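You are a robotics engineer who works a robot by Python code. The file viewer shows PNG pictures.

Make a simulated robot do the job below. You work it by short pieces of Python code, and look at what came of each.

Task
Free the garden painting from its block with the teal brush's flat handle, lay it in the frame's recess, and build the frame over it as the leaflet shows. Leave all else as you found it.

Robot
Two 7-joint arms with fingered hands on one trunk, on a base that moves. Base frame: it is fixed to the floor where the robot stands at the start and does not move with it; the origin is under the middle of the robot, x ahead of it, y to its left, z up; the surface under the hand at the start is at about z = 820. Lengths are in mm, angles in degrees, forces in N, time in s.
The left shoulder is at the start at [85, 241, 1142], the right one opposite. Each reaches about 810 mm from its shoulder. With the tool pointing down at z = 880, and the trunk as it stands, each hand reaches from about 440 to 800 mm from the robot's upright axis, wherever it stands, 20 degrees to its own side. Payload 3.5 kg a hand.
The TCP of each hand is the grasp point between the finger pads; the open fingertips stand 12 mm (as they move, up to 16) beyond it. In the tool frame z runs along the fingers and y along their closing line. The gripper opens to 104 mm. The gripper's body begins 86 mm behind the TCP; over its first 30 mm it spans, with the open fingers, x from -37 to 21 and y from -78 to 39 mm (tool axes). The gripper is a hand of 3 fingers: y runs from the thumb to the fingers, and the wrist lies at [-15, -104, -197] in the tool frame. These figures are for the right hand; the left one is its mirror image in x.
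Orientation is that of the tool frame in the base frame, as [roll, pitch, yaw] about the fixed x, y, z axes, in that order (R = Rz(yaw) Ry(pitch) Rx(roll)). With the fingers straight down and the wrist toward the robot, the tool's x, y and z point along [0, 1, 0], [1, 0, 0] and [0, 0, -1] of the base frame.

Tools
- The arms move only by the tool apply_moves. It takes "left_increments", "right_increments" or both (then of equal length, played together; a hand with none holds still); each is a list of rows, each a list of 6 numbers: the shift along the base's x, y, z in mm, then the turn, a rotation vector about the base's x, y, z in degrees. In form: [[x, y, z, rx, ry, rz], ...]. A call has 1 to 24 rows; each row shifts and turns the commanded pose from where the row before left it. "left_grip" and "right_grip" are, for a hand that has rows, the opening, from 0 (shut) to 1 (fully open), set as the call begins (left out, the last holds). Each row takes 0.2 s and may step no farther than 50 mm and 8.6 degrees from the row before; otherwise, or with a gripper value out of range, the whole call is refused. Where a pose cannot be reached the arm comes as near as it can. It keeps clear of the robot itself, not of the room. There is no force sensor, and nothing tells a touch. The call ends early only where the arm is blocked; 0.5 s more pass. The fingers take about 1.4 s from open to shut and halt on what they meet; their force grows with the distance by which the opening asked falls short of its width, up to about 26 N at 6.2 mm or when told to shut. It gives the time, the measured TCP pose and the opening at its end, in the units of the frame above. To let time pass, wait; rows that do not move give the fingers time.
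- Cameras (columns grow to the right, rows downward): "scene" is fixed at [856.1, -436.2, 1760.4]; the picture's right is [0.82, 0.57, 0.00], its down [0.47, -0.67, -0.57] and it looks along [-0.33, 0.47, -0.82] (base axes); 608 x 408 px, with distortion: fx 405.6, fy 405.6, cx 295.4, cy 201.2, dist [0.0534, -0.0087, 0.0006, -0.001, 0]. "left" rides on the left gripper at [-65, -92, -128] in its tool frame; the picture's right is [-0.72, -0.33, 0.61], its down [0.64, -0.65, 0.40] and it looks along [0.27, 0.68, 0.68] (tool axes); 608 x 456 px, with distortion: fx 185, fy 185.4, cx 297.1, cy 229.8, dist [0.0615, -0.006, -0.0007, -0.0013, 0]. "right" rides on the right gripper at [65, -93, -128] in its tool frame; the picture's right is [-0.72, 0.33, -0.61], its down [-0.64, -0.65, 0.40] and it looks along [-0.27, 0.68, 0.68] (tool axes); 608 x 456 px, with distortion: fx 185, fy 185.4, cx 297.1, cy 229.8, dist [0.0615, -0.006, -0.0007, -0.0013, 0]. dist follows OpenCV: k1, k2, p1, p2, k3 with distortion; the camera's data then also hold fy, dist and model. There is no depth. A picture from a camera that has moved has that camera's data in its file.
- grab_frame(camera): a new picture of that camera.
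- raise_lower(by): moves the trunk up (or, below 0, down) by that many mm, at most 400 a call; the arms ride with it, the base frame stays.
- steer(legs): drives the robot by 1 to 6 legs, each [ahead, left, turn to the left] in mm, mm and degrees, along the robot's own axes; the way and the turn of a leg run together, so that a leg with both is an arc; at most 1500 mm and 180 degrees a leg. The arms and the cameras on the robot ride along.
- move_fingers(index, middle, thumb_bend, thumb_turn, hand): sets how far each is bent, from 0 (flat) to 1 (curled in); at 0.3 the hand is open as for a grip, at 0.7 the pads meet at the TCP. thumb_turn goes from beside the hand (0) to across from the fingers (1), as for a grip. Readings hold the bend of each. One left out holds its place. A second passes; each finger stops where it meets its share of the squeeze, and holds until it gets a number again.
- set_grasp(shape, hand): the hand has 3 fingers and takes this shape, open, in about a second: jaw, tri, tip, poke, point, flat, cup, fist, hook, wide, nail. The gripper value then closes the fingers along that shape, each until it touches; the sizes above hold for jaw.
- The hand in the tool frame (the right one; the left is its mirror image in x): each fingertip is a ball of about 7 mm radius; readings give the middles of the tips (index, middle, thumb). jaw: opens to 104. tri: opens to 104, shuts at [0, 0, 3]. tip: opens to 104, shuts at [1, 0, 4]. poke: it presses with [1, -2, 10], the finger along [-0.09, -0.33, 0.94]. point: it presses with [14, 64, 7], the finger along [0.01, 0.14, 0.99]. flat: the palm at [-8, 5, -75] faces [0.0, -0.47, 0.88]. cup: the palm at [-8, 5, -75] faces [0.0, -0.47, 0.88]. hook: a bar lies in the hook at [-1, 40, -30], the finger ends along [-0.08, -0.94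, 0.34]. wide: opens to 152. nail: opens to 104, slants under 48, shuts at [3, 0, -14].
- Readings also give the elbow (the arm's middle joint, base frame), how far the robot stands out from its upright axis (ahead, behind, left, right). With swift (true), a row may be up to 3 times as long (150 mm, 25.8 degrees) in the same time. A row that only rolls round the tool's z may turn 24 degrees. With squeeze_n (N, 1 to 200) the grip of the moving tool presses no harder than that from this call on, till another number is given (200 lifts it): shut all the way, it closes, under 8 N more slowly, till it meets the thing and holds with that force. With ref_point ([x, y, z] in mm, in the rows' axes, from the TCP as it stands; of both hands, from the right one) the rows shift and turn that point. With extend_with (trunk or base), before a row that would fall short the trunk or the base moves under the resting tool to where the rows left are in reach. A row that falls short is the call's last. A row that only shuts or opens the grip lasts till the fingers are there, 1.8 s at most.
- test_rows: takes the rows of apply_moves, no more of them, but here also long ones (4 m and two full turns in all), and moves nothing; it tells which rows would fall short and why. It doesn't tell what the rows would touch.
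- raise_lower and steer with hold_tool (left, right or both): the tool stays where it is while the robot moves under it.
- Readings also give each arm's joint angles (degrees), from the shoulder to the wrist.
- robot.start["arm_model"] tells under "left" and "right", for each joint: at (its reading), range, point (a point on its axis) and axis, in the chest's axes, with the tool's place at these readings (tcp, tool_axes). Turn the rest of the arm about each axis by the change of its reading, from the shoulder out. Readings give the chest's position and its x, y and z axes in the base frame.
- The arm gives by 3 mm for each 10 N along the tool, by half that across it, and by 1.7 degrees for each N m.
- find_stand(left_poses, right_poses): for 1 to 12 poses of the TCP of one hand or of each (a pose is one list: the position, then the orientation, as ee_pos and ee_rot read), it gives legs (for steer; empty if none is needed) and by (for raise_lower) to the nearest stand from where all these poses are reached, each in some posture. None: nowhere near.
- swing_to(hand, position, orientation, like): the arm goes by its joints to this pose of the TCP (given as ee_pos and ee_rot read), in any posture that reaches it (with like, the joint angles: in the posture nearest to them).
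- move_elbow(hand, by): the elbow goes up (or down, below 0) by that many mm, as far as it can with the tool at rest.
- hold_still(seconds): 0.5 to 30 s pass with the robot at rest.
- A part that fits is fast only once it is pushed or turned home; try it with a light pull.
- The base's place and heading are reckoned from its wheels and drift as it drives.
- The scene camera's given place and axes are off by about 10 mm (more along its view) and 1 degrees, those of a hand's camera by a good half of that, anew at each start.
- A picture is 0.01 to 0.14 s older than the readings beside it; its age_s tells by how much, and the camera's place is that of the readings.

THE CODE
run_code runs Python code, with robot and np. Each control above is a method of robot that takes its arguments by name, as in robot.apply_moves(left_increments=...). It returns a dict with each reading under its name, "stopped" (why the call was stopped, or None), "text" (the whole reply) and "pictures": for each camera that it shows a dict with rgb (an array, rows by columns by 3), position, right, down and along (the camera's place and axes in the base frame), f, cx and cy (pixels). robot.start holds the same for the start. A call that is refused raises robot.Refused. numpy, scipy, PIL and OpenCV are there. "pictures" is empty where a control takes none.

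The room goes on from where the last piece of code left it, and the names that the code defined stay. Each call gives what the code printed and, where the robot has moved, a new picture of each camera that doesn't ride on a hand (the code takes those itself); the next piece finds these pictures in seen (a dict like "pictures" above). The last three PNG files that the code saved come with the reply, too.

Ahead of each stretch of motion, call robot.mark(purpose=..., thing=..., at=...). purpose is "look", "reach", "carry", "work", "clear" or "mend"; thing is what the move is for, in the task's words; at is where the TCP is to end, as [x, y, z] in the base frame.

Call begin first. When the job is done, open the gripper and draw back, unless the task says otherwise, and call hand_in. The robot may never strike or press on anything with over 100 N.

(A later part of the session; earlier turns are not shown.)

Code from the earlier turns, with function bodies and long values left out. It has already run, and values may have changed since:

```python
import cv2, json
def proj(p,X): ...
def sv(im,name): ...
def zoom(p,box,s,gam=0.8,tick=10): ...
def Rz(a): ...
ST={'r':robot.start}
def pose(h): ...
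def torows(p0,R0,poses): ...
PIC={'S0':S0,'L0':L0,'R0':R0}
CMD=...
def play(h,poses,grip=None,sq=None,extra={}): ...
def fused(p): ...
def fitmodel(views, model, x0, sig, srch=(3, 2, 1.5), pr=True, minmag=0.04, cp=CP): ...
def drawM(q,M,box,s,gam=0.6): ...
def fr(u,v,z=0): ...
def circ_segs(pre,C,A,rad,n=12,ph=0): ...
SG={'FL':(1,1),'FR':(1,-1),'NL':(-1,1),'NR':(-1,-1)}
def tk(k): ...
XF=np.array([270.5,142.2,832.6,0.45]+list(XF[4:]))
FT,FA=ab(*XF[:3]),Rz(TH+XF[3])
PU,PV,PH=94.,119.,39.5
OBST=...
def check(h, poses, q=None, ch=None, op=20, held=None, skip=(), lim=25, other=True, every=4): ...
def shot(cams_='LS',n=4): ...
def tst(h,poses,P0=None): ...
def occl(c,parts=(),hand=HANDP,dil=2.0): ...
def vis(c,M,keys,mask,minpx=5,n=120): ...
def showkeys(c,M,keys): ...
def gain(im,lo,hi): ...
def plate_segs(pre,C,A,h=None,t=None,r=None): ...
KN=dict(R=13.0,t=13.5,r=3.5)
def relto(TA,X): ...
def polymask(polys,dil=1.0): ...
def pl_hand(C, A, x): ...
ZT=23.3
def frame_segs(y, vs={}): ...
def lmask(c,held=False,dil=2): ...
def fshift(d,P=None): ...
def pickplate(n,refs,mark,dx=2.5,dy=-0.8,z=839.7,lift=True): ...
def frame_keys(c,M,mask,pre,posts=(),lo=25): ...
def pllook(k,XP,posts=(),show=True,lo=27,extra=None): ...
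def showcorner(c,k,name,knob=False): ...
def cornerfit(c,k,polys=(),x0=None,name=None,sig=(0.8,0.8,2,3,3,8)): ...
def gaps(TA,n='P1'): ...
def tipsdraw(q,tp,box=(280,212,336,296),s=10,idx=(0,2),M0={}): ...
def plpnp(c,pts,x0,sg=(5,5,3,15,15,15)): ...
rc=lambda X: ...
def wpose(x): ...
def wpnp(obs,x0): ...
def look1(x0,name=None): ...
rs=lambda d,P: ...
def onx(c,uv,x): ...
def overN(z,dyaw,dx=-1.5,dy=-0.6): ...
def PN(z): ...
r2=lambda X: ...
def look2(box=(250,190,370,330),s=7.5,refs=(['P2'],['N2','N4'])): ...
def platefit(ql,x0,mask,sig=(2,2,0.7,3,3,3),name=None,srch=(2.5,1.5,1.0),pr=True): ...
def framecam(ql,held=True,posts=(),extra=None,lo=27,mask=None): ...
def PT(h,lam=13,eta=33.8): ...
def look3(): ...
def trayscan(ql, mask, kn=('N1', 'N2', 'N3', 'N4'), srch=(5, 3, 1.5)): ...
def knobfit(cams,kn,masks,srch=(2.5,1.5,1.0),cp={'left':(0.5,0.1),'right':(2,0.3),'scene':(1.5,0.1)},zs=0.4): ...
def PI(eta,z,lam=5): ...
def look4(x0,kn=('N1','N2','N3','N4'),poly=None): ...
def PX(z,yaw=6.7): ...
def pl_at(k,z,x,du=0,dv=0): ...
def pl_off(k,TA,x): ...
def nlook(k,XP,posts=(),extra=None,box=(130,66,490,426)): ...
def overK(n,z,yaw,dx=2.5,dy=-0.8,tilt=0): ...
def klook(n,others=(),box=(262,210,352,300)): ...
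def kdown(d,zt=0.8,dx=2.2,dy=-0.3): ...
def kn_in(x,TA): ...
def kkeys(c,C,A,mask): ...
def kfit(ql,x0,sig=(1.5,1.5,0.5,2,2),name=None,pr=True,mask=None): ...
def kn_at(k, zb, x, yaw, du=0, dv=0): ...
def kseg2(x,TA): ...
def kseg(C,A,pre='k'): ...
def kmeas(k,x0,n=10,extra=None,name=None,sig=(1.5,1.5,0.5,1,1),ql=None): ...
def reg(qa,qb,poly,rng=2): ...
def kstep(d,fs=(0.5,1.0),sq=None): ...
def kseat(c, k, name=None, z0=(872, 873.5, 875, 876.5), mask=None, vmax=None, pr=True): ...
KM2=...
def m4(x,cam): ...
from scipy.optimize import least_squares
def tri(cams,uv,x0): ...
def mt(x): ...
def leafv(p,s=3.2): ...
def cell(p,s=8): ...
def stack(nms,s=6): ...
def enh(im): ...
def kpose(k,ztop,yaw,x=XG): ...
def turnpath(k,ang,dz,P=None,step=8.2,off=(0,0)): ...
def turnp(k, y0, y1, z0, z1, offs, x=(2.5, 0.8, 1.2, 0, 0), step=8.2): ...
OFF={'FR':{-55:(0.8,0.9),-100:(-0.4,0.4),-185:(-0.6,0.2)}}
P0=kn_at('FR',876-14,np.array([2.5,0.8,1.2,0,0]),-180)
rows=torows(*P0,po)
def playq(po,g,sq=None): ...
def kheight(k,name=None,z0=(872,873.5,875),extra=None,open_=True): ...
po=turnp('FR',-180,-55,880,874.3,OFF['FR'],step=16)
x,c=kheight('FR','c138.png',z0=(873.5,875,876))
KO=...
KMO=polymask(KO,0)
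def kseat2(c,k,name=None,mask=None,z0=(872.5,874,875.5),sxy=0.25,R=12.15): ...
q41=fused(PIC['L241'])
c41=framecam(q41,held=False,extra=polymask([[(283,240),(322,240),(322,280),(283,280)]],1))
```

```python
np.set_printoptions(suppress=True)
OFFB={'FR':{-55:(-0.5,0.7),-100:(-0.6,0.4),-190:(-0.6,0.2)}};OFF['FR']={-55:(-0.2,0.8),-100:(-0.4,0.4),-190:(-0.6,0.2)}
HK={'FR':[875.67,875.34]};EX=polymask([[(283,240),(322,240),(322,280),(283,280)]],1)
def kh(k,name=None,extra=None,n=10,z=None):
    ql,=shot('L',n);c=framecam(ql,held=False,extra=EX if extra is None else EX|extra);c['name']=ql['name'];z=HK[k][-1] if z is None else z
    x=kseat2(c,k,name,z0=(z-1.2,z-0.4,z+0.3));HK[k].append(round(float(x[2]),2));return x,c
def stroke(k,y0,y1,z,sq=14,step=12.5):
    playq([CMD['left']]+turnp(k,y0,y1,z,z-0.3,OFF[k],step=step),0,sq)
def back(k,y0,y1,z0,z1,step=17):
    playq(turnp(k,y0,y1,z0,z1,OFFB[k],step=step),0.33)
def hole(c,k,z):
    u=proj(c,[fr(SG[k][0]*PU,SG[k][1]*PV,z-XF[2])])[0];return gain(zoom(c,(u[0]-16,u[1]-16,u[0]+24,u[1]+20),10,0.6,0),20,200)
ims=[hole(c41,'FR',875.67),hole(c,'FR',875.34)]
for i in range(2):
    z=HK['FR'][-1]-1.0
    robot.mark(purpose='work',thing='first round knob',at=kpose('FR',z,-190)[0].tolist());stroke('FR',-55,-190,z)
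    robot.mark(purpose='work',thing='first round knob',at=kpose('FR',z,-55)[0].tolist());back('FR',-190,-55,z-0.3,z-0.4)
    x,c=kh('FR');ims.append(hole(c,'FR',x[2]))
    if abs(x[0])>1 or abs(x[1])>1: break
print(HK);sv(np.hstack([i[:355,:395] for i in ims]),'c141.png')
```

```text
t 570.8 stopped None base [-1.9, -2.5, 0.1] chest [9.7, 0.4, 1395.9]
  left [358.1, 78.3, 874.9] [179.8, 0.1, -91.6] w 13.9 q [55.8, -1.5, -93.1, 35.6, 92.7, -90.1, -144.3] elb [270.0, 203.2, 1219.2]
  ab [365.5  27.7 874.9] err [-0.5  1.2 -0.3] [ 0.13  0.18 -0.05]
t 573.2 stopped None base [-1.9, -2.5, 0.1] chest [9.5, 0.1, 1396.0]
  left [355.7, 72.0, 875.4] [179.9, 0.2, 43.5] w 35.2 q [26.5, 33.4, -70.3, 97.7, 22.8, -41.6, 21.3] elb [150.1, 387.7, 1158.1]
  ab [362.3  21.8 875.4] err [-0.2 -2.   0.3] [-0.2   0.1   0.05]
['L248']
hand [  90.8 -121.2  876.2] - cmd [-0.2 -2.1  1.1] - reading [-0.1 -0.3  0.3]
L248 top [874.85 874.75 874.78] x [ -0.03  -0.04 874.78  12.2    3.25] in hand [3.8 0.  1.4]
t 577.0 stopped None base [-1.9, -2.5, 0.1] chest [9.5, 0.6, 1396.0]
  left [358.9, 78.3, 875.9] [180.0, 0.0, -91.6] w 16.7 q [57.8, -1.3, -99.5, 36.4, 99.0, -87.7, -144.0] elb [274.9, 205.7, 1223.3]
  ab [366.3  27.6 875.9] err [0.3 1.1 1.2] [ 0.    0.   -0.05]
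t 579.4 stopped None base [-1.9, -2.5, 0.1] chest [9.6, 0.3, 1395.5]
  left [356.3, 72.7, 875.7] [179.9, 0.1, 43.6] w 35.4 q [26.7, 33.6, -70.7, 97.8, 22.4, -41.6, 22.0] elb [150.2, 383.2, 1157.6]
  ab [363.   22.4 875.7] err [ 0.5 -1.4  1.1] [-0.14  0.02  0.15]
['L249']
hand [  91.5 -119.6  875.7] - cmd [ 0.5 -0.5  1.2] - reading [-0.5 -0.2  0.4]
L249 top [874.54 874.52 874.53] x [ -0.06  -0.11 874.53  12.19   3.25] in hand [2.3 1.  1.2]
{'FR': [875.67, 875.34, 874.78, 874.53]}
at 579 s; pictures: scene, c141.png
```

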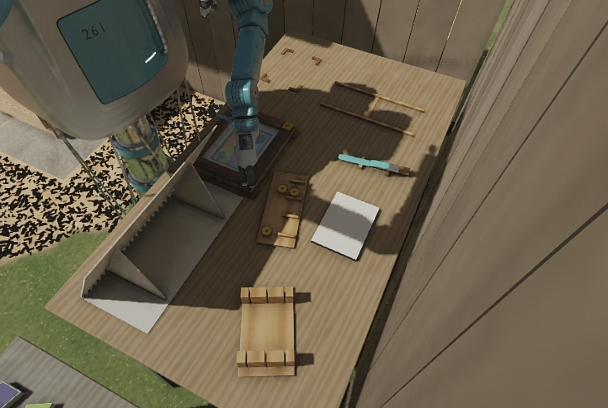

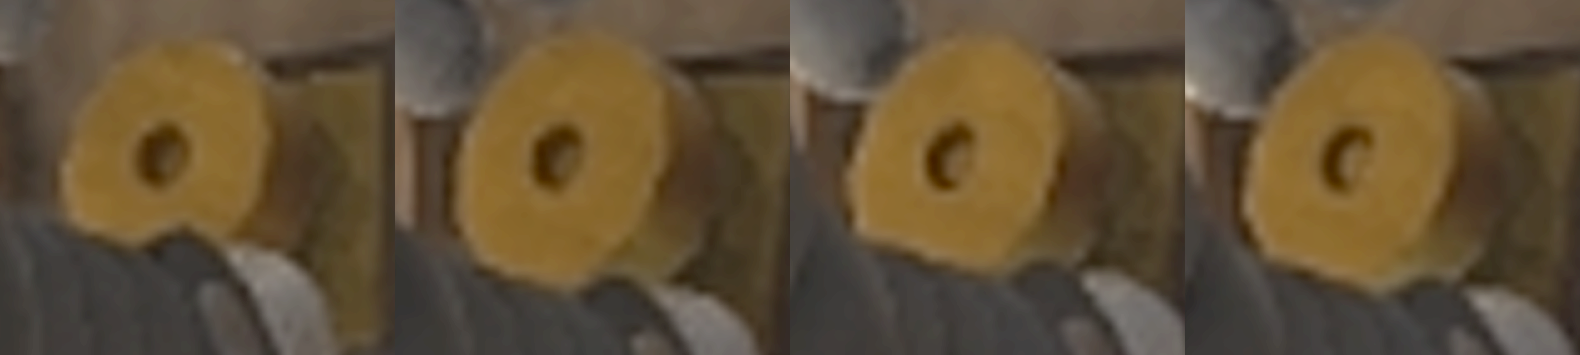

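```python
SK=[k for k in OBST if k.startswith(('post','rail','frame','table','rack','brush','block'))]
ys=np.arange(-55,-236,-15);po=[kpose('FR',874,y) for y in ys];q=np.array(ST['r']['left_joint angles'])
for y,P in zip(ys,po):
    print(y,end=' ');q=check('left',[P],q=q,op=35,every=1 if y<-170 else 0,lim=60,skip=SK)
print(tst('left',po))
for y in (-50,-45,-40): print(y,end=' ');check('left',[kpose('FR',874,y)],op=35,every=0,lim=60,skip=SK)
```

```text
-55   clearances {'tray': (51.1, 0, 'h1'), 'leaflet': (52.9, 0, 'h18'), 'gusset1': (37.7, 0, 'h6'), 'gusset1b': (50.0, 0, 'h12')}
-70   clearances {'tray': (56.0, 0, 'h1'), 'gusset1': (31.9, 0, 'h7'), 'gusset1b': (46.9, 0, 'h12')}
-85   clearances {'gusset1': (24.2, 0, 'h7'), 'gusset1b': (45.3, 0, 'h12')}
-100   clearances {'tray': (56.0, 0, 'h2'), 'gusset1': (21.9, 0, 'h7'), 'gusset1b': (45.6, 0, 'h12')}
-115   clearances {'tray': (50.9, 0, 'h2'), 'gusset1': (23.0, 0, 'h7'), 'gusset1b': (42.7, 0, 'h11')}
-130   clearances {'tray': (46.8, 0, 'h2'), 'leaflet': (59.3, 0, 'h12'), 'gusset1': (27.1, 0, 'h7'), 'gusset1b': (40.8, 0, 'h11')}
-145   clearances {'tray': (44.0, 0, 'h2'), 'leaflet': (59.4, 0, 'h12'), 'gusset1': (34.2, 0, 'h7'), 'gusset1b': (41.2, 0, 'h13')}
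-160   clearances {'tray': (42.5, 0, 'h2'), 'gusset1': (38.9, 0, 'h13'), 'gusset1b': (41.5, 0, 'h13')}
-175    0 [366  26 875] [  56    4  -94   42  100  -83 -132] 0.0
  clearances {'tray': (42.5, 0, 'h2'), 'leaflet': (57.7, 0, 'h13'), 'gusset1': (42.8, 0, 'h13'), 'gusset1b': (44.0, 0, 'h13')}
-190    0 [367  26 875] [  57   -2  -97   35   97  -88 -145] 0.0
  clearances {'tray': (43.9, 0, 'h2'), 'leaflet': (55.7, 0, 'h13'), 'gusset1': (43.5, 0, 'h14'), 'gusset1b': (48.3, 0, 'h13')}
-205    0 [367  26 875] [  58   -7 -101   31   93  -92 -156] 0.0
  clearances {'tray': (46.7, 0, 'h2'), 'leaflet': (45.5, 0, 'fore'), 'gusset1': (38.5, 0, 'h14'), 'gusset1b': (50.4, 0, 'h14')}
-220    0 [368  25 875] [  58   -9 -106   32   89  -93 -165] 0.001
  clearances {'tray': (50.8, 0, 'h2'), 'leaflet': (30.4, 0, 'fore'), 'gusset1': (31.4, 0, 'h15'), 'gusset1b': (44.9, 0, 'h14')}
-235    0 [368  25 875] [  59   -9 -110   38   85  -93 -172] 0.001
  clearances {'tray': (55.9, 0, 'h2'), 'leaflet': (19.8, 0, 'fore'), 'gusset1': (21.3, 0, 'h15'), 'gusset1b': (29.6, 0, 'h16')}
every row is in reach
-50   clearances {'tray': (49.7, 0, 'h1'), 'leaflet': (44.6, 0, 'h18'), 'gusset1': (39.0, 0, 'h6'), 'gusset1b': (51.3, 0, 'h12')}
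-45   clearances {'tray': (48.4, 0, 'h1'), 'leaflet': (36.1, 0, 'h18'), 'gusset1': (40.7, 0, 'h6'), 'gusset1b': (52.7, 0, 'h12')}
-40   clearances {'tray': (47.2, 0, 'h1'), 'leaflet': (27.8, 0, 'h18'), 'gusset1': (42.3, 0, 'h12'), 'gusset1b': (54.3, 0, 'h12')}
at 579 s; pictures: scene
```

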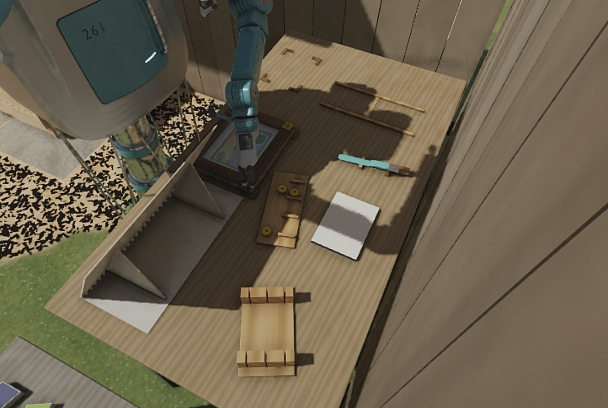

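```python
ZMIN=872.9
def cycle(k,yA,yB,yC,thing,sq=14,extra=None):
    z=max(HK[k][-1]-1.0,ZMIN)
    robot.mark(purpose='work',thing=thing,at=kpose(k,z,yB)[0].tolist());stroke(k,yA,yB,z,sq)
    if ST['r']['stopped']: raise RuntimeError('stopped')
    robot.mark(purpose='work',thing=thing,at=kpose(k,z,yC)[0].tolist());back(k,yB,yC,z-0.3,max(z-0.4,ZMIN-0.2))
    if ST['r']['stopped']: raise RuntimeError('stopped')
    return kh(k,extra=extra)
ims=[];yA=-55
for i in range(3):
    x,c=cycle('FR',yA,-208,-48,'first round knob');yA=-48;ims.append(hole(c,'FR',x[2]))
    if abs(x[0])>1 or abs(x[1])>1 or HK['FR'][-3]-HK['FR'][-1]<0.3: break
print(HK);sv(np.hstack([i[:355,:395] for i in ims]),'c142.png');showcorner(c,'FR','c143.png')
```

```text
t 583.5 stopped None base [-1.9, -2.5, 0.1] chest [9.6, 0.3, 1395.5]
  left [359.9, 77.1, 875.3] [179.9, 0.1, -109.5] w 15.6 q [56.6, -6.7, -98.3, 31.7, 88.2, -93.4, -157.6] elb [271.7, 175.4, 1222.1]
  ab [367.1  26.3 875.3] err [0.4 0.3 0.9] [0.13 0.04 0.05]
t 586.7 stopped None base [-1.9, -2.5, 0.1] chest [9.5, 0.3, 1396.2]
  left [355.1, 72.2, 876.1] [179.9, 0.1, 50.4] w 34.1 q [18.8, 30.3, -61.5, 99.1, 15.4, -46.6, 24.0] elb [123.2, 370.9, 1139.5]
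  ab [361.7  22.1 876.1] err [-0.8 -1.5  1.8] [-0.14  0.01 -0.05]
['L250']
hand [  90.5 -119.8  876.8] - cmd [-0.7 -0.4  2.5] - reading [-0.3  0.2  0.8]
L250 top [874.46 874.39 874.39] x [ -0.07  -0.16 874.39  12.22   3.25] in hand [3.  1.9 2.4]
t 591.0 stopped None base [-1.9, -2.5, 0.1] chest [10.2, 0.9, 1396.1]
  left [359.7, 77.5, 876.7] [179.9, -0.2, -109.1] w 16.8 q [56.3, -6.1, -97.3, 32.6, 87.6, -93.5, -157.1] elb [269.9, 179.6, 1221.4]
  ab [367.   26.7 876.7] err [0.3 0.7 2.4] [-0.13  0.18  0.45]
t 593.6 stopped None base [-1.9, -2.5, 0.1] chest [8.7, 1.0, 1394.5]
  left [355.9, 73.1, 877.2] [179.7, -0.1, 50.8] w 33.0 q [17.3, 29.9, -59.5, 99.3, 15.3, -46.8, 22.5] elb [119.1, 367.4, 1136.8]
  ab [362.6  22.9 877.2] err [ 0.1 -0.7  3. ] [-0.15 -0.28  0.35]
['L251']
hand [  90.5 -119.2  877.5] - cmd [-0.6  0.2  3.3] - reading [-0.6  0.8  0.7]
L251 top [873.88 873.86 873.84] x [ -0.09  -0.24 873.86  12.22   3.25] in hand [2.4 2.3 3.6]
t 597.8 stopped None base [-1.9, -2.5, 0.1] chest [9.1, 1.0, 1394.5]
  left [358.3, 77.0, 877.1] [180.0, -0.1, -109.4] w 14.7 q [55.9, -6.2, -96.0, 32.9, 86.1, -93.9, -156.8] elb [268.9, 177.5, 1220.5]
  ab [365.5  26.4 877.1] err [-1.2  0.4  3.3] [-0.09  0.05  0.15]
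t 600.4 stopped None base [-1.9, -2.5, 0.1] chest [9.3, 0.7, 1395.3]
  left [354.6, 72.2, 876.9] [179.6, 0.0, 50.8] w 31.7 q [20.1, 31.1, -63.5, 99.5, 14.7, -46.3, 26.6] elb [126.3, 374.7, 1142.6]
  ab [361.2  22.1 876.9] err [-1.3 -1.4  3. ] [-0.29 -0.27  0.35]
['L252']
hand [  90.6 -120.1  877.6] - cmd [-0.5 -0.8  3.7] - reading [0.9 0.1 0.1]
L252 top [873.51 873.54 873.52] x [ -0.09  -0.23 873.52  12.22   3.25] in hand [3.1 1.6 4.1]
{'FR': [875.67, 875.34, 874.78, 874.53, 874.39, 873.86, 873.52]}
at 600 s; pictures: scene, c142.png, c143.png
```

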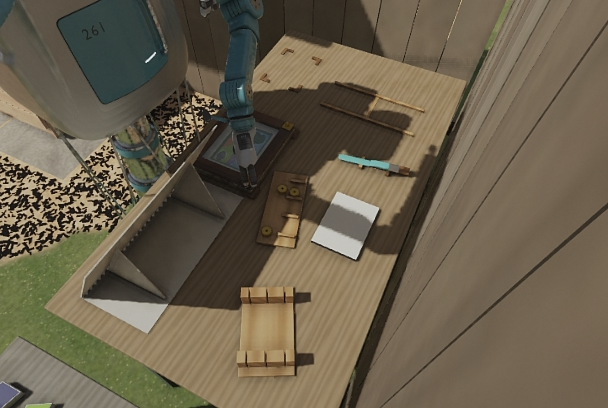

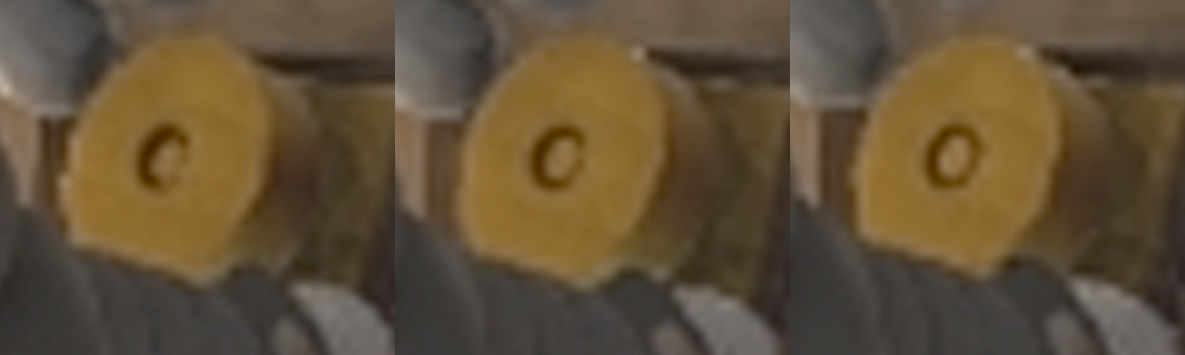

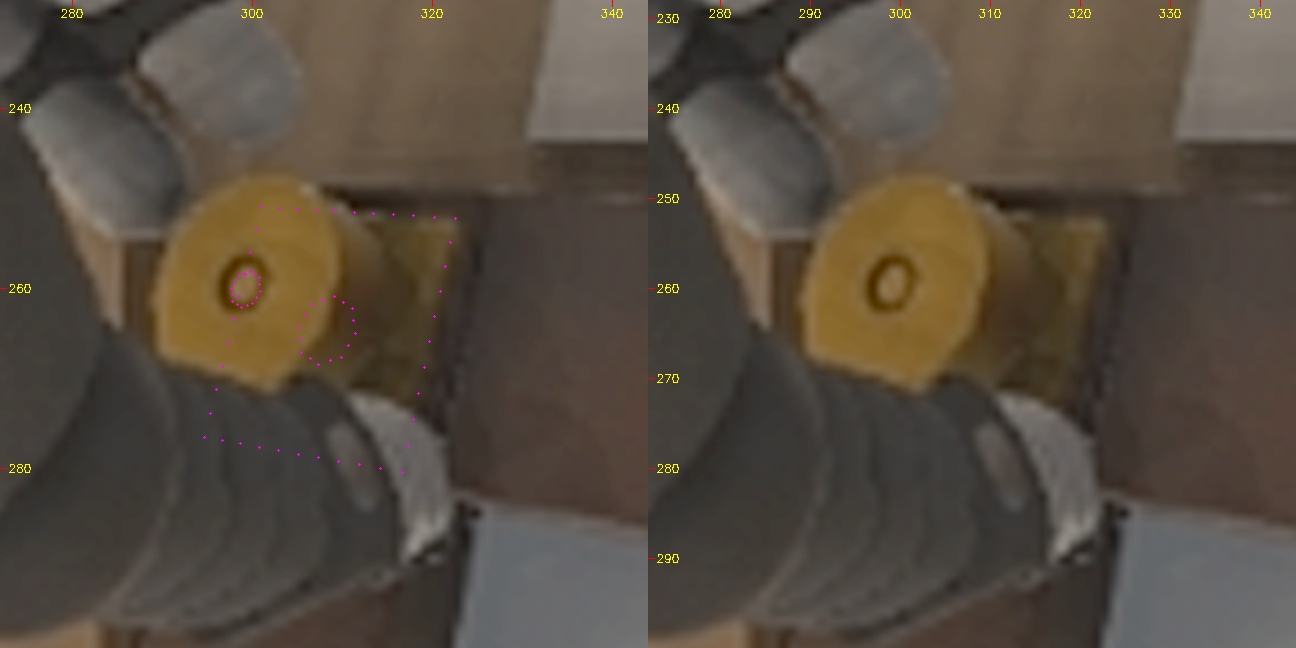

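```python
t=robot.test_rows(left_increments=[[0,0,0,0,0,0]]);print(t['text']);print({k:v for k,v in t.items() if k not in('text','pictures')})
tp=np.array(ST['r']['left_fingertips']);print(tp,ST['r']['left_bend']);print('from my CMD',np.round(CMD['left'][0]+tp@CMD['left'][1].T,1));p_,R_=pose('left');print('from reading',np.round(p_+tp@R_.T,1))
print(ST['r']['text'][:1500])
sv(zoom(c,(0,0,608,456),2,0.6,50),'c144.png')
```

```text
every row is in reach
left fingertips at the last pose, as now bent (base frame): [[370.0, 53.0, 872.0], [381.0, 67.0, 872.0], [335.0, 90.0, 873.0]]
{'stopped': None, 'every row is in reach': '', 'left fingertips at the last pose, as now bent (base frame)': [[370.0, 53.0, 872.0], [381.0, 67.0, 872.0], [335.0, 90.0, 873.0]]}
[[ -6.6  23.4   4.6]
 [ 11.2  24.2   4.5]
 [  0.2 -26.    2.7]] [0.56, 0.57, 0.58, 1.0]
from my CMD [[369.6  53.8 869.3]
 [381.5  67.  869.4]
 [335.8  90.5 871.2]]
from reading [[368.6  52.3 872.5]
 [380.5  65.6 872.6]
 [334.6  88.8 874. ]]
time: 600.4
left_ee_pos: [354.6, 72.2, 876.9]
left_ee_rot: [179.6, 0.0, 50.8]
left_grip_width: 31.7
left_shape: jaw
left_bend: [0.56, 0.57, 0.58, 1.0]
left_fingertips: [[-6.6, 23.4, 4.6], [11.2, 24.2, 4.5], [0.2, -26.0, 2.7]]
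left_joint angles: [20.1, 31.1, -63.5, 99.5, 14.7, -46.3, 26.6]
left_elbow: [126.3, 374.7, 1142.6]
right_ee_pos: [344.8, -3.5, 1408.5]
right_ee_rot: [179.8, -0.1, 90.0]
right_grip_width: 103.6
right_shape: jaw
right_bend: [0.3, 0.3, 0.3, 0.97]
right_fingertips: [[5.9, 57.4, 2.9], [-10.9, 59.6, 4.4], [-0.5, -58.6, 2.3]]
right_joint angles: [111.9, 11.1, -65.5, 111.8, 81.5, -115.2, 95.3]
right_elbow: [305.6, -275.4, 1510.3]
left joints allow a turn about the tool's z of: [190.0, -70.0]
trunk travel left (down, up): [-490.0, 264.0]
robot x, y, heading: [-1.9, -2.5, 0.1]
stands out: [422.0, 240.0, 447.0, 339.0]
chest position: [9.3, 0.7, 1395.3]
chest axes: [[0.9997, 0.0, -0.0258], [0.0, 1.0, 0.0], [0.0258, 0.0, 0.9997]]
at 600 s; pictures: scene, c144.png
```

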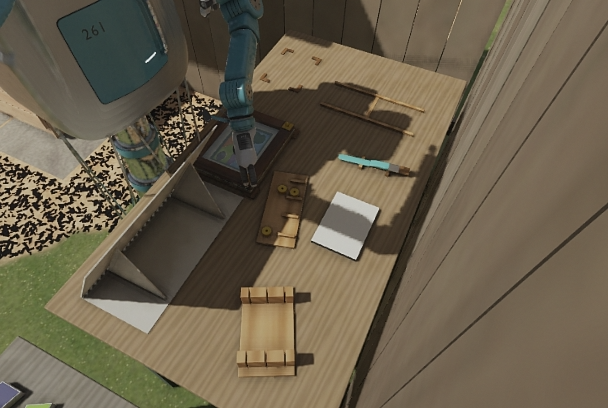

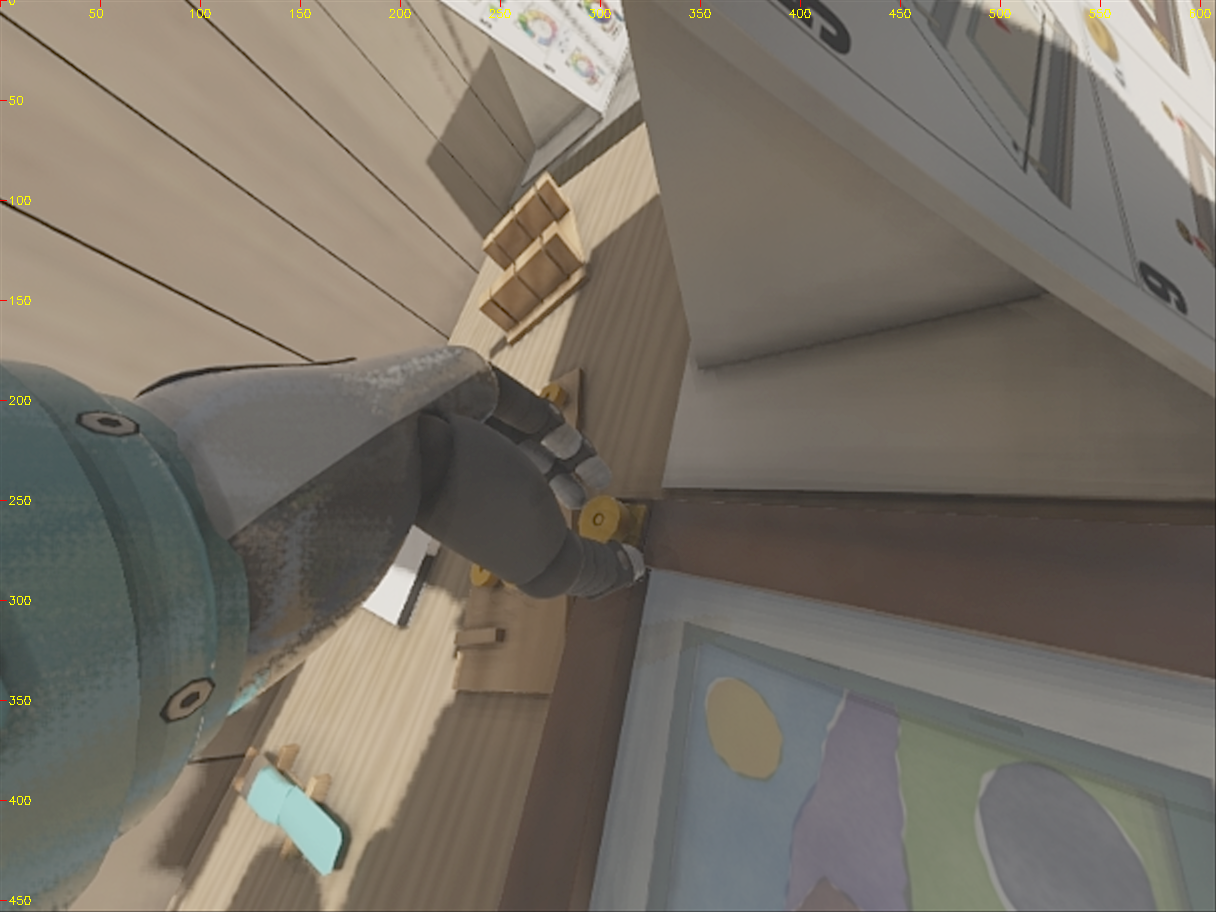

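```python
def rebias(c,gain_z=1.0):
    d=FA.T@(c['TA'][0]-CMD['left'][0]);dz=(d[2]-0.7)*gain_z
    if abs(dz)>0.7: CMD['left']=(CMD['left'][0]+np.array([0,0,dz]),CMD['left'][1]);print('   aim resynced by',round(dz,1))
def stroke(k,y0,y1,z,sq=14,step=12.5):
    P0=kn_at(k,z-KN['t'],np.array([2.5,0.8,1.2,0,0]),y0,*[np.interp(y0,sorted(OFF[k]),[OFF[k][q][i] for q in sorted(OFF[k])]) for i in (0,1)])
    pre=[P0]*4 if np.linalg.norm(P0[0]-CMD['left'][0])>1.2 else [CMD['left']]
    playq(pre+turnp(k,y0,y1,z,z-0.3,OFF[k],step=step),0,sq)
rebias(c);ZMIN=873.0
ims=[]
for i in range(2):
    x,c=cycle('FR',-48,-208,-48,'first round knob');ims.append(hole(c,'FR',x[2]));rebias(c)
    if abs(x[0])>1 or abs(x[1])>1 or HK['FR'][-2]-HK['FR'][-1]<0.15: break
print(HK);sv(np.hstack([i[:355,:395] for i in ims]),'c145.png');showcorner(c,'FR','c146.png')
```

```text
aim resynced by 3.0
t 604.3 stopped None base [-1.9, -2.5, 0.1] chest [9.6, 0.9, 1395.7]
  left [359.2, 76.8, 873.3] [-179.9, 0.0, -109.5] w 13.8 q [56.3, -6.7, -98.1, 31.7, 87.8, -93.0, -157.6] elb [267.2, 177.9, 1222.2]
  ab [366.4  26.1 873.3] err [-0.3  0.1 -0.6] [-0.05 -0.09  0.05]
t 606.9 stopped None base [-1.9, -2.5, 0.1] chest [10.2, -0.5, 1394.7]
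  left [353.5, 73.8, 874.2] [179.6, 0.4, 50.9] w 33.7 q [18.1, 30.1, -61.1, 98.7, 15.1, -46.0, 24.2] elb [122.9, 369.2, 1137.6]
  ab [360.3  23.9 874.2] err [-2.2  0.3  0.2] [-0.57  0.02  0.45]
['L253']
hand [  90.3 -119.6  873.7] - cmd [-0.8 -0.2 -0.3] - reading [ 0.9  0.1 -0.5]
L253 top [872.31 872.31 872.3 ] x [  0.07   0.25 872.31  12.16   3.25] in hand [3.3 1.9 1.4]
   aim resynced by -1.0
t 611.0 stopped None base [-1.9, -2.5, 0.1] chest [9.7, 1.5, 1396.3]
  left [358.9, 79.9, 872.7] [179.7, 0.4, -109.1] w 16.3 q [55.9, -7.0, -97.2, 30.5, 86.8, -93.6, -157.8] elb [266.3, 171.6, 1222.4]
  ab [366.5  29.2 872.7] err [-0.2  3.2 -1.2] [0.49 0.08 0.45]
t 613.7 stopped None base [-1.9, -2.5, 0.1] chest [9.8, 1.0, 1395.9]
  left [355.3, 73.8, 875.3] [179.8, 0.5, 50.8] w 34.9 q [17.2, 29.7, -59.3, 99.1, 15.7, -46.8, 22.4] elb [117.9, 372.2, 1134.3]
  ab [362.1  23.6 875.3] err [-0.4  0.1  1.3] [-0.49  0.23  0.35]
['L254']
hand [  90.9 -119.7  876.4] - cmd [-0.2 -0.3  2.4] - reading [-0.2  0.1  1. ]
L254 top [872.78 872.79 872.77] x [ -0.1   -0.3  872.78  12.2    3.25] in hand [2.5 1.7 3.6]
   aim resynced by 1.7
{'FR': [875.67, 875.34, 874.78, 874.53, 874.39, 873.86, 873.52, 872.31, 872.78]}
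at 614 s; pictures: scene, c145.png, c146.png
```

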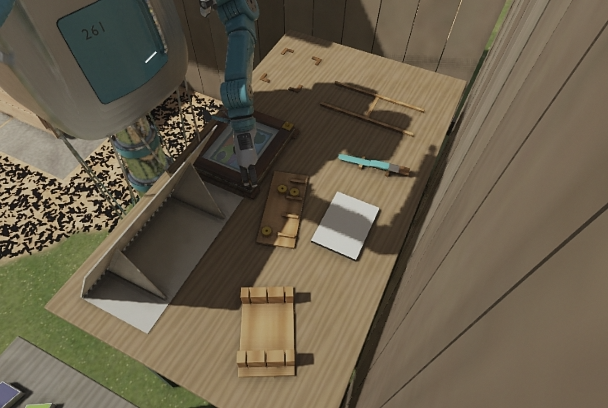

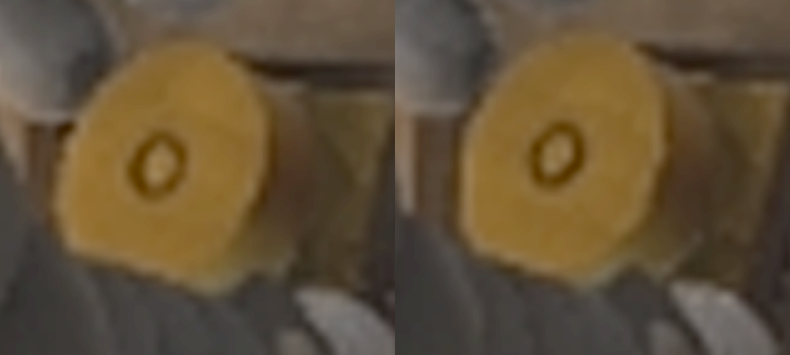

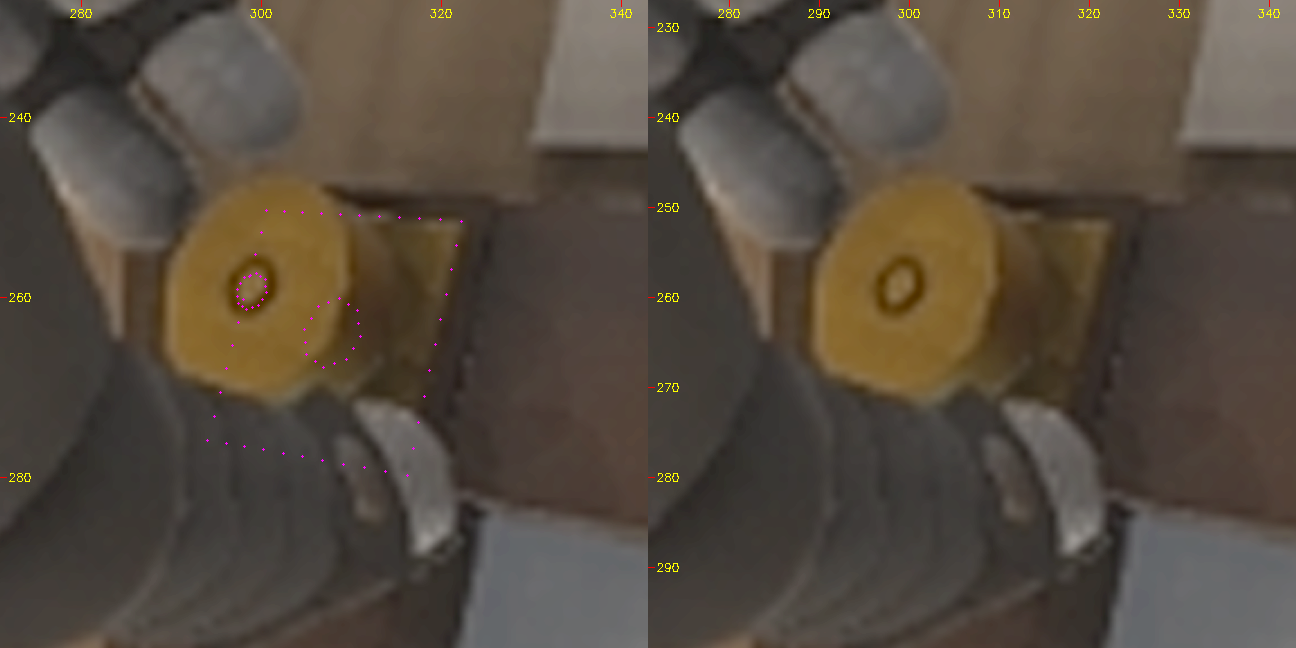

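```python
from scipy.ndimage import map_coordinates as mc,gaussian_filter
def kdetail(c,k,z,mask=None,x0=(0,0),pr=True):
    # rim radius profile on the knob's top plane -> centre and 12-gon phase; then the post tip's offset -> depth
    m=KMO if mask is None else mask;C=fr(SG[k][0]*PU+x0[0],SG[k][1]*PV+x0[1],z-XF[2]);I=c['rgb'].astype(float);an=np.radians(np.arange(0,360,3.));D=np.stack([np.cos(an),np.sin(an),0*an],1)@FA.T
    def samp(P):
        u=proj(c,P.reshape(-1,3));return np.stack([mc(I[...,i],[u[:,1],u[:,0]],order=3,mode='nearest') for i in range(3)],-1).reshape(P.shape),u.reshape(P.shape[:-1]+(2,))
    for it in range(3):
        rr=np.arange(10.2,14.2,0.05);V,u=samp(C+D[:,None]*rr[None,:,None]);ok=m[(u[...,1]*4).astype(int),(u[...,0]*4).astype(int)][:,15:-15].max(1)==0
        g=np.linalg.norm(np.gradient(gaussian_filter(V,(0.5,3,0)),axis=1),axis=2);j=g[:,12:-12].argmax(1)+12;w=g[np.arange(len(an)),j]*ok*(j>12)*(j<len(rr)-13);r=rr[j];w=np.minimum(w/np.median(w[w>0]),1.2)
        A=np.stack([an*0+1,np.cos(an),np.sin(an),np.cos(12*an),np.sin(12*an),np.cos(2*an),np.sin(2*an)],1);ww=w.copy()
        for _ in range(4):
            co=np.linalg.lstsq(A*ww[:,None],r*ww,rcond=None)[0];e=r-A@co;ww=w/np.sqrt(1+(e/0.2)**2)
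        C=C+FA@np.array([co[1],co[2],0])
    ph=np.degrees(np.arctan2(co[4],co[3]))/12%30;amp=np.hypot(co[3],co[4])
    gx=np.arange(-4.6,4.61,0.1);GX,GY=np.meshgrid(gx,gx);Pg=C+np.stack([GX,GY,0*GX],-1)@FA.T;V,_=samp(Pg);L=V[...,:2].mean(2);RR=np.hypot(GX,GY)
    vd=FA.T@(C-np.array(c['position']));sl=vd[:2]/abs(vd[2])   # a point d below the top shows at -d*sl
    def synth(p):
        d,ox,oy,rp,s=p[:5];hole_=1/(1+np.exp((np.hypot(GX-ox,GY-oy)-3.3)/0.04));tip=1/(1+np.exp((np.hypot(GX-ox+d*sl[0],GY-oy+d*sl[1])-rp)/0.04))
        if d>0: tip=tip*hole_
        B=[gaussian_filter(b,s/0.1,mode='nearest') for b in (hole_*(1-tip),tip)];return np.stack([np.ones_like(L),GX,GY]+B,-1)
    def res(p):
        B=synth(p)[RR<4.6];co=np.linalg.lstsq(B,L[RR<4.6],rcond=None)[0];return np.r_[(B@co-L[RR<4.6])/30,p[1]/0.15,p[2]/0.15,(p[3]-2.1)/0.05,(p[4]-0.5)/0.05]
    so=min([least_squares(res,[d0,0,0,2.1,0.5],diff_step=None,x_scale=[1,.3,.3,.3,.1]) for d0 in (0.3,1.5,2.8)],key=lambda s:s.cost)
    if pr: print(c.get('name',''),'depth',round(so.x[0],2),np.round(so.x[1:],2),'phase',round(ph,1),'amp',round(amp,2),'R',round(co[0],2))
    g2=np.arange(-15,15,0.1);X2,Y2=np.meshgrid(g2,g2);im,_=samp(C+np.stack([-Y2,-X2,0*X2],-1)@FA.T);im=np.ascontiguousarray(gain(255*(np.clip(im,0,255)/255)**0.6,40,190));cv2.putText(im,'%s %.2f %.0f'%(c.get('name',''),so.x[0],ph),(4,14),0,0.5,(255,255,255),1)
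    return so.x[0],ph,im
import io,contextlib
def quiet(f,*a,**k):
    with contextlib.redirect_stdout(io.StringIO()): return f(*a,**k)
ims=[]
for nm,z in zip(['L241']+['L%d'%i for i in range(247,255)],HK['FR']):
    cc=quiet(framecam,fused(PIC[nm]),held=False,extra=EX);cc['name']=nm;ims.append(kdetail(cc,'FR',z)[2])
ims.append(ims[0]*0);sv(np.vstack([np.hstack(ims[:5]),np.hstack(ims[5:])]),'c147.png')
```

```text
L241 depth 2.7 [-0.04  0.11  2.1   0.54] phase 3.7 amp 0.28 R 12.43
L247 depth 2.38 [-0.17  0.25  2.09  0.53] phase 25.5 amp 0.18 R 12.34
L248 depth 1.89 [-0.11 -0.01  2.09  0.51] phase 5.7 amp 0.13 R 12.18
L249 depth 1.53 [-0.28 -0.14  2.08  0.52] phase 11.5 amp 0.03 R 12.4
L250 depth 1.21 [-0.11 -0.02  2.06  0.51] phase 19.3 amp 0.25 R 12.36
L251 depth 0.77 [0.08 0.09 2.07 0.49] phase 28.9 amp 0.17 R 12.49
L252 depth 0.47 [0.1  0.26 2.07 0.51] phase 12.1 amp 0.22 R 12.29
L253 depth 0.23 [-0.07  0.1   2.06  0.55] phase 18.0 amp 0.07 R 12.26
L254 depth -0.25 [0.07 0.12 2.07 0.52] phase 5.9 amp 0.16 R 12.28
at 614 s; pictures: c147.png
```

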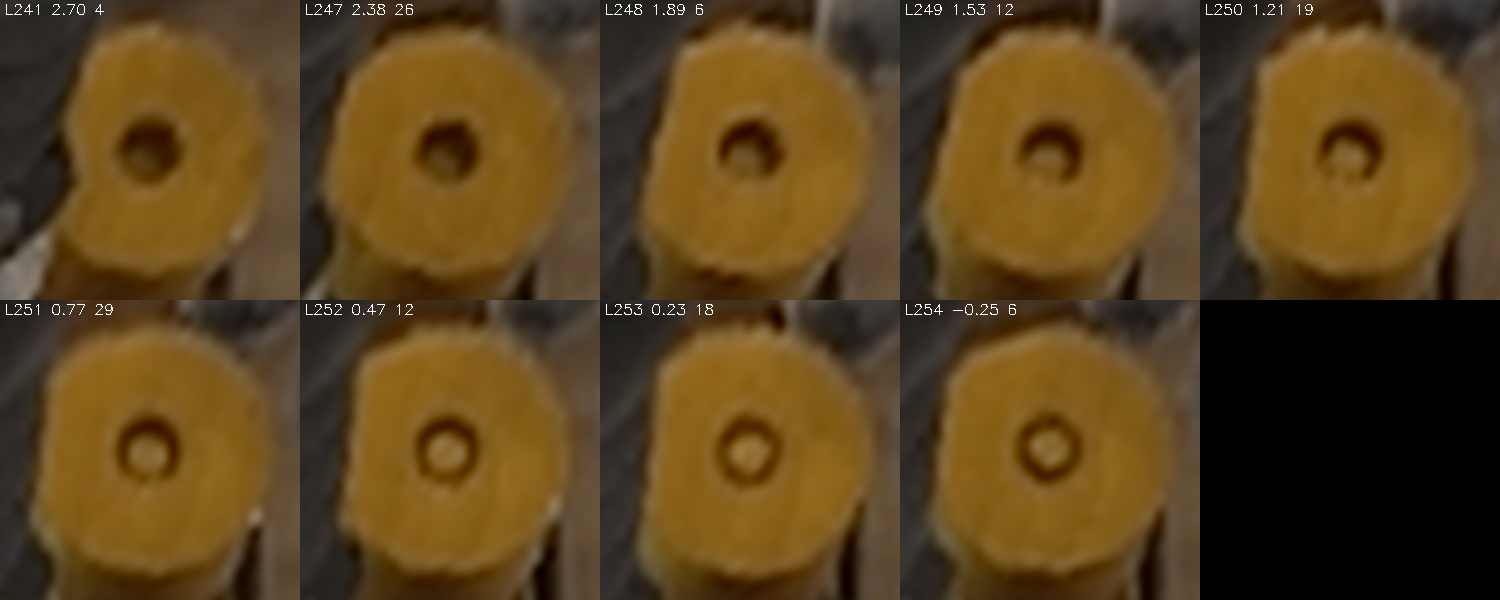

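```python
DK={'FR':[2.7,2.38,1.89,1.53,1.21,0.77,0.47,0.23,-0.25]};IM=[]
def kh(k,name=None,extra=None,n=14,z=None):
    ql,=shot('L',n);c=framecam(ql,held=False,extra=EX if extra is None else EX|extra);c['name']=ql['name'];z=872.75+(DK[k][-1]-0.4) if z is None else z
    x=kseat2(c,k,name,z0=(z-0.8,z,z+0.8));d,ph,im=kdetail(c,k,x[2],x0=x[:2]);DK[k].append(round(float(d),2));HK[k].append(round(float(x[2]),2));IM.append(im);return x,c
ZMIN=873.2
for i in range(3):
    x,c=cycle('FR',-48,-208,-48,'first round knob');rebias(c,0.7)
    if abs(x[0])>1 or abs(x[1])>1 or DK['FR'][-2]-DK['FR'][-1]<0.2: break
print(DK);sv(np.hstack(IM[-5:]),'c148.png');showcorner(c,'FR','c149.png')
```

```text
t 617.7 stopped None base [-1.9, -2.5, 0.1] chest [9.0, 0.7, 1395.4]
  left [359.2, 75.6, 873.2] [179.7, -0.1, -108.9] w 17.1 q [55.7, -7.2, -96.0, 30.4, 86.1, -93.8, -157.9] elb [265.6, 174.5, 1220.1]
  ab [366.2  24.9 873.2] err [-0.5 -1.1 -0.9] [0.05 0.31 0.65]
t 620.3 stopped None base [-1.9, -2.5, 0.1] chest [9.3, 1.1, 1395.9]
  left [354.3, 73.1, 873.6] [179.8, 0.3, 50.7] w 34.8 q [19.8, 30.9, -63.3, 98.9, 15.1, -45.9, 26.2] elb [129.0, 372.3, 1139.9]
  ab [361.   23.1 873.6] err [-1.5 -0.5 -0.6] [-0.35  0.09  0.25]
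['L255']
hand [  89.5 -119.6  874.9] - cmd [-1.6 -0.2  0.7] - reading [-0.2  0.2  0.7]
L255 top [872.4  872.4  872.39] x [ -0.05  -0.13 872.4   12.21   3.25] in hand [3.6 2.6 2.5]
L255 depth -0.59 [-0.08  0.03  2.06  0.54] phase 25.7 amp 0.29 R 12.26
t 624.6 stopped None base [-1.9, -2.5, 0.1] chest [8.7, 0.6, 1395.7]
  left [361.2, 79.1, 873.8] [-179.9, -0.3, -109.1] w 18.4 q [56.3, -6.5, -97.9, 31.6, 88.0, -93.0, -157.7] elb [270.5, 179.8, 1222.3]
  ab [368.7  28.1 873.8] err [ 2.   2.1 -0.3] [-0.31  0.05  0.45]
t 627.1 stopped None base [-1.9, -2.5, 0.1] chest [9.7, 0.8, 1395.9]
  left [354.7, 72.6, 874.3] [179.9, 0.4, 51.0] w 32.7 q [18.6, 30.4, -61.5, 99.0, 15.1, -46.2, 24.8] elb [121.1, 373.6, 1140.3]
  ab [361.4  22.5 874.3] err [-1.2 -1.   0.1] [-0.34  0.23  0.55]
['L256']
hand [  90.1 -119.6  875.1] - cmd [-1.1 -0.2  0.9] - reading [-0.3 -0.4  0.5]
L256 top [872.02 871.95 871.94] x [ -0.08  -0.22 871.95  12.2    3.25] in hand [3.1 2.3 3.1]
L256 depth -1.04 [0.02 0.23 2.11 0.53] phase 16.1 amp 0.23 R 12.41
t 631.4 stopped None base [-1.9, -2.5, 0.1] chest [10.6, 2.7, 1393.9]
  left [358.3, 78.5, 874.5] [179.5, 0.0, -108.8] w 15.4 q [55.8, -6.7, -96.4, 31.1, 86.7, -93.9, -157.6] elb [265.1, 175.8, 1217.4]
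  ab [365.7  27.9 874.5] err [-1.   1.9  0.4] [0.23 0.44 0.75]
t 634.1 stopped None base [-1.9, -2.5, 0.1] chest [9.7, 0.1, 1396.2]
  left [353.2, 74.9, 873.4] [179.9, 0.0, 50.9] w 34.6 q [16.6, 29.3, -58.8, 98.9, 14.9, -47.1, 22.0] elb [115.9, 365.6, 1132.7]
  ab [360.2  25.  873.4] err [-2.4  1.5 -0.8] [-0.07 -0.07  0.45]
['L257']
hand [  89.8 -118.   874.8] - cmd [-1.3  1.4  0.6] - reading [0.2 0.3 0.8]
L257 top [871.28 871.29 871.3 ] x [  0.05   0.18 871.29  12.15   3.25] in hand [2.6 3.5 3.5]
L257 depth -1.42 [0.02 0.15 2.14 0.52] phase 27.9 amp 0.16 R 12.36
{'FR': [2.7, 2.38, 1.89, 1.53, 1.21, 0.77, 0.47, 0.23, -0.25, -0.59, -1.04, -1.42]}
at 634 s; pictures: scene, c148.png, c149.png
```

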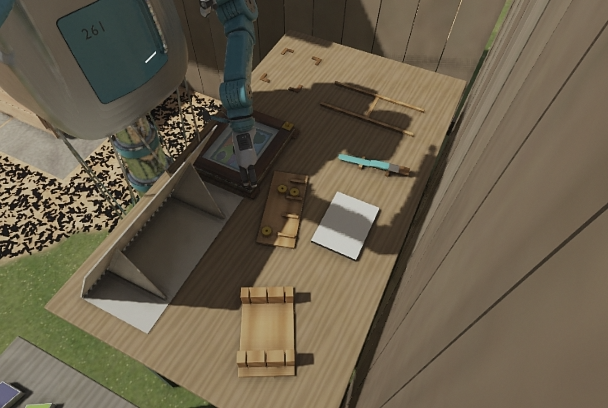

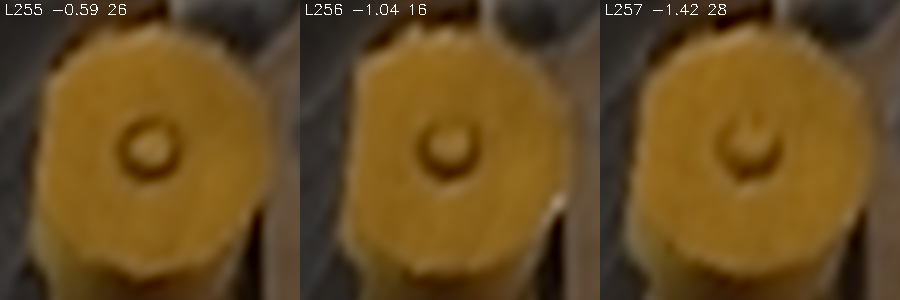

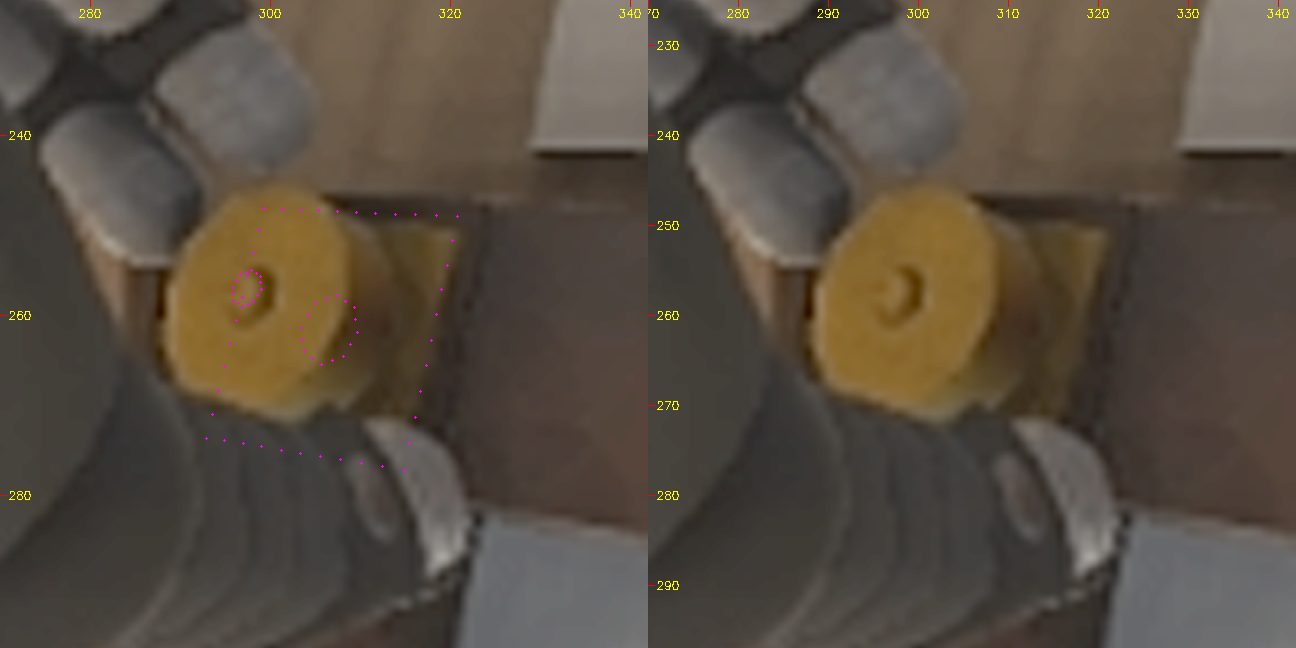

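```python
def plang(c,k,name=None,x0=None,mask=None):
    # plate's angle from its visible top edges, the knob masked
    C=fr(SG[k][0]*PU,SG[k][1]*PV,0);an=np.radians(np.arange(0,360,15));ring=lambda z:proj(c,C+np.stack([12.6*np.cos(an),12.6*np.sin(an),0*an+z-XF[2]],1))
    z=HK[k][-1];hull=cv2.convexHull(np.vstack([ring(z),ring(z-9)]).astype(np.float32))[:,0];m=(KMO if mask is None else mask)|polymask([hull.tolist()],0.7)
    f=lambda x:plate_segs('p',fr(SG[k][0]*PU+x[0],SG[k][1]*PV+x[1],ZT+1.6),FA@Rz(x[2]));o=[]
    for a0 in ((-8,-3,2) if x0 is None else x0):
        K=vis(c,f([0,0,a0]),[('pT'+e,0.05,0.95) for e in 'NFRL'],m,minpx=2)
        x,cs=fitmodel([(c,K,1.5,0.3)],f,[0,0,a0],(0.5,0.5,10),srch=(2,1.3,1),minmag=0.012,cp={'left':(0.01,0.005)},pr=False);o.append(x)
    x=np.median(o,0);print('plate',np.round(np.array(o)[:,2],1),np.round(x,1))
    if name:
        u=proj(c,[fr(SG[k][0]*PU,SG[k][1]*PV,ZT)])[0];b=(int(u[0])-30,int(u[1])-30,int(u[0])+30,int(u[1])+30)
        sv(np.hstack([gain(drawM(c,showkeys(c,f(x),K),b,10,0.6),20,180),gain(zoom(c,b,10,0.6),20,180)]),name)
    return x
for nm in ['L252','L256']: plang(quiet(framecam,fused(PIC[nm]),held=False,extra=EX),'FR')
plang(c,'FR')
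x,c=cycle('FR',-48,-92,-48,'first round knob',sq=20);rebias(c,0.7);plang(c,'FR','c150.png');sv(np.hstack(IM[-3:]),'c151.png')
```

```text
plate [-1.  -1.1 -0.9] [-0.1 -0.1 -1. ]
plate [-2.1 -1.6 -1.4] [ 0.1 -0.1 -1.6]
plate [-2.8 -3.  -3.1] [-0.   0.4 -3. ]
t 636.3 stopped None base [-1.9, -2.5, 0.1] chest [9.8, 0.0, 1396.2]
  left [353.8, 73.2, 873.3] [-179.9, -0.1, 6.7] w 14.9 q [41.9, 33.2, -82.8, 85.8, 73.8, -36.2, -41.1] elb [207.4, 380.4, 1194.6]
  ab [360.5  23.2 873.3] err [-2.  -2.  -0.8] [ 0.1  -0.1   0.25]
t 637.6 stopped None base [-1.9, -2.5, 0.1] chest [9.9, 0.1, 1396.2]
  left [354.2, 73.9, 874.1] [180.0, 0.0, 50.8] w 35.2 q [18.6, 30.3, -61.6, 99.0, 15.0, -46.5, 24.6] elb [125.0, 368.4, 1138.0]
  ab [361.   23.9 874.1] err [-1.5  0.3 -0.1] [-0.   -0.    0.35]
['L258']
hand [  89.5 -119.2  875.5] - cmd [-1.6  0.1  1.3] - reading [ 0.3 -0.2  0.9]
L258 top [871.59 871.62 871.58] x [ -0.08  -0.22 871.59  12.2    3.25] in hand [3.3 3.  3.9]
L258 depth -1.41 [0.06 0.12 2.12 0.54] phase 4.8 amp 0.02 R 12.34
plate [-0.4  0.1  0.1] [-0.1  0.1  0.1]
at 638 s; pictures: scene, c150.png, c151.png
```

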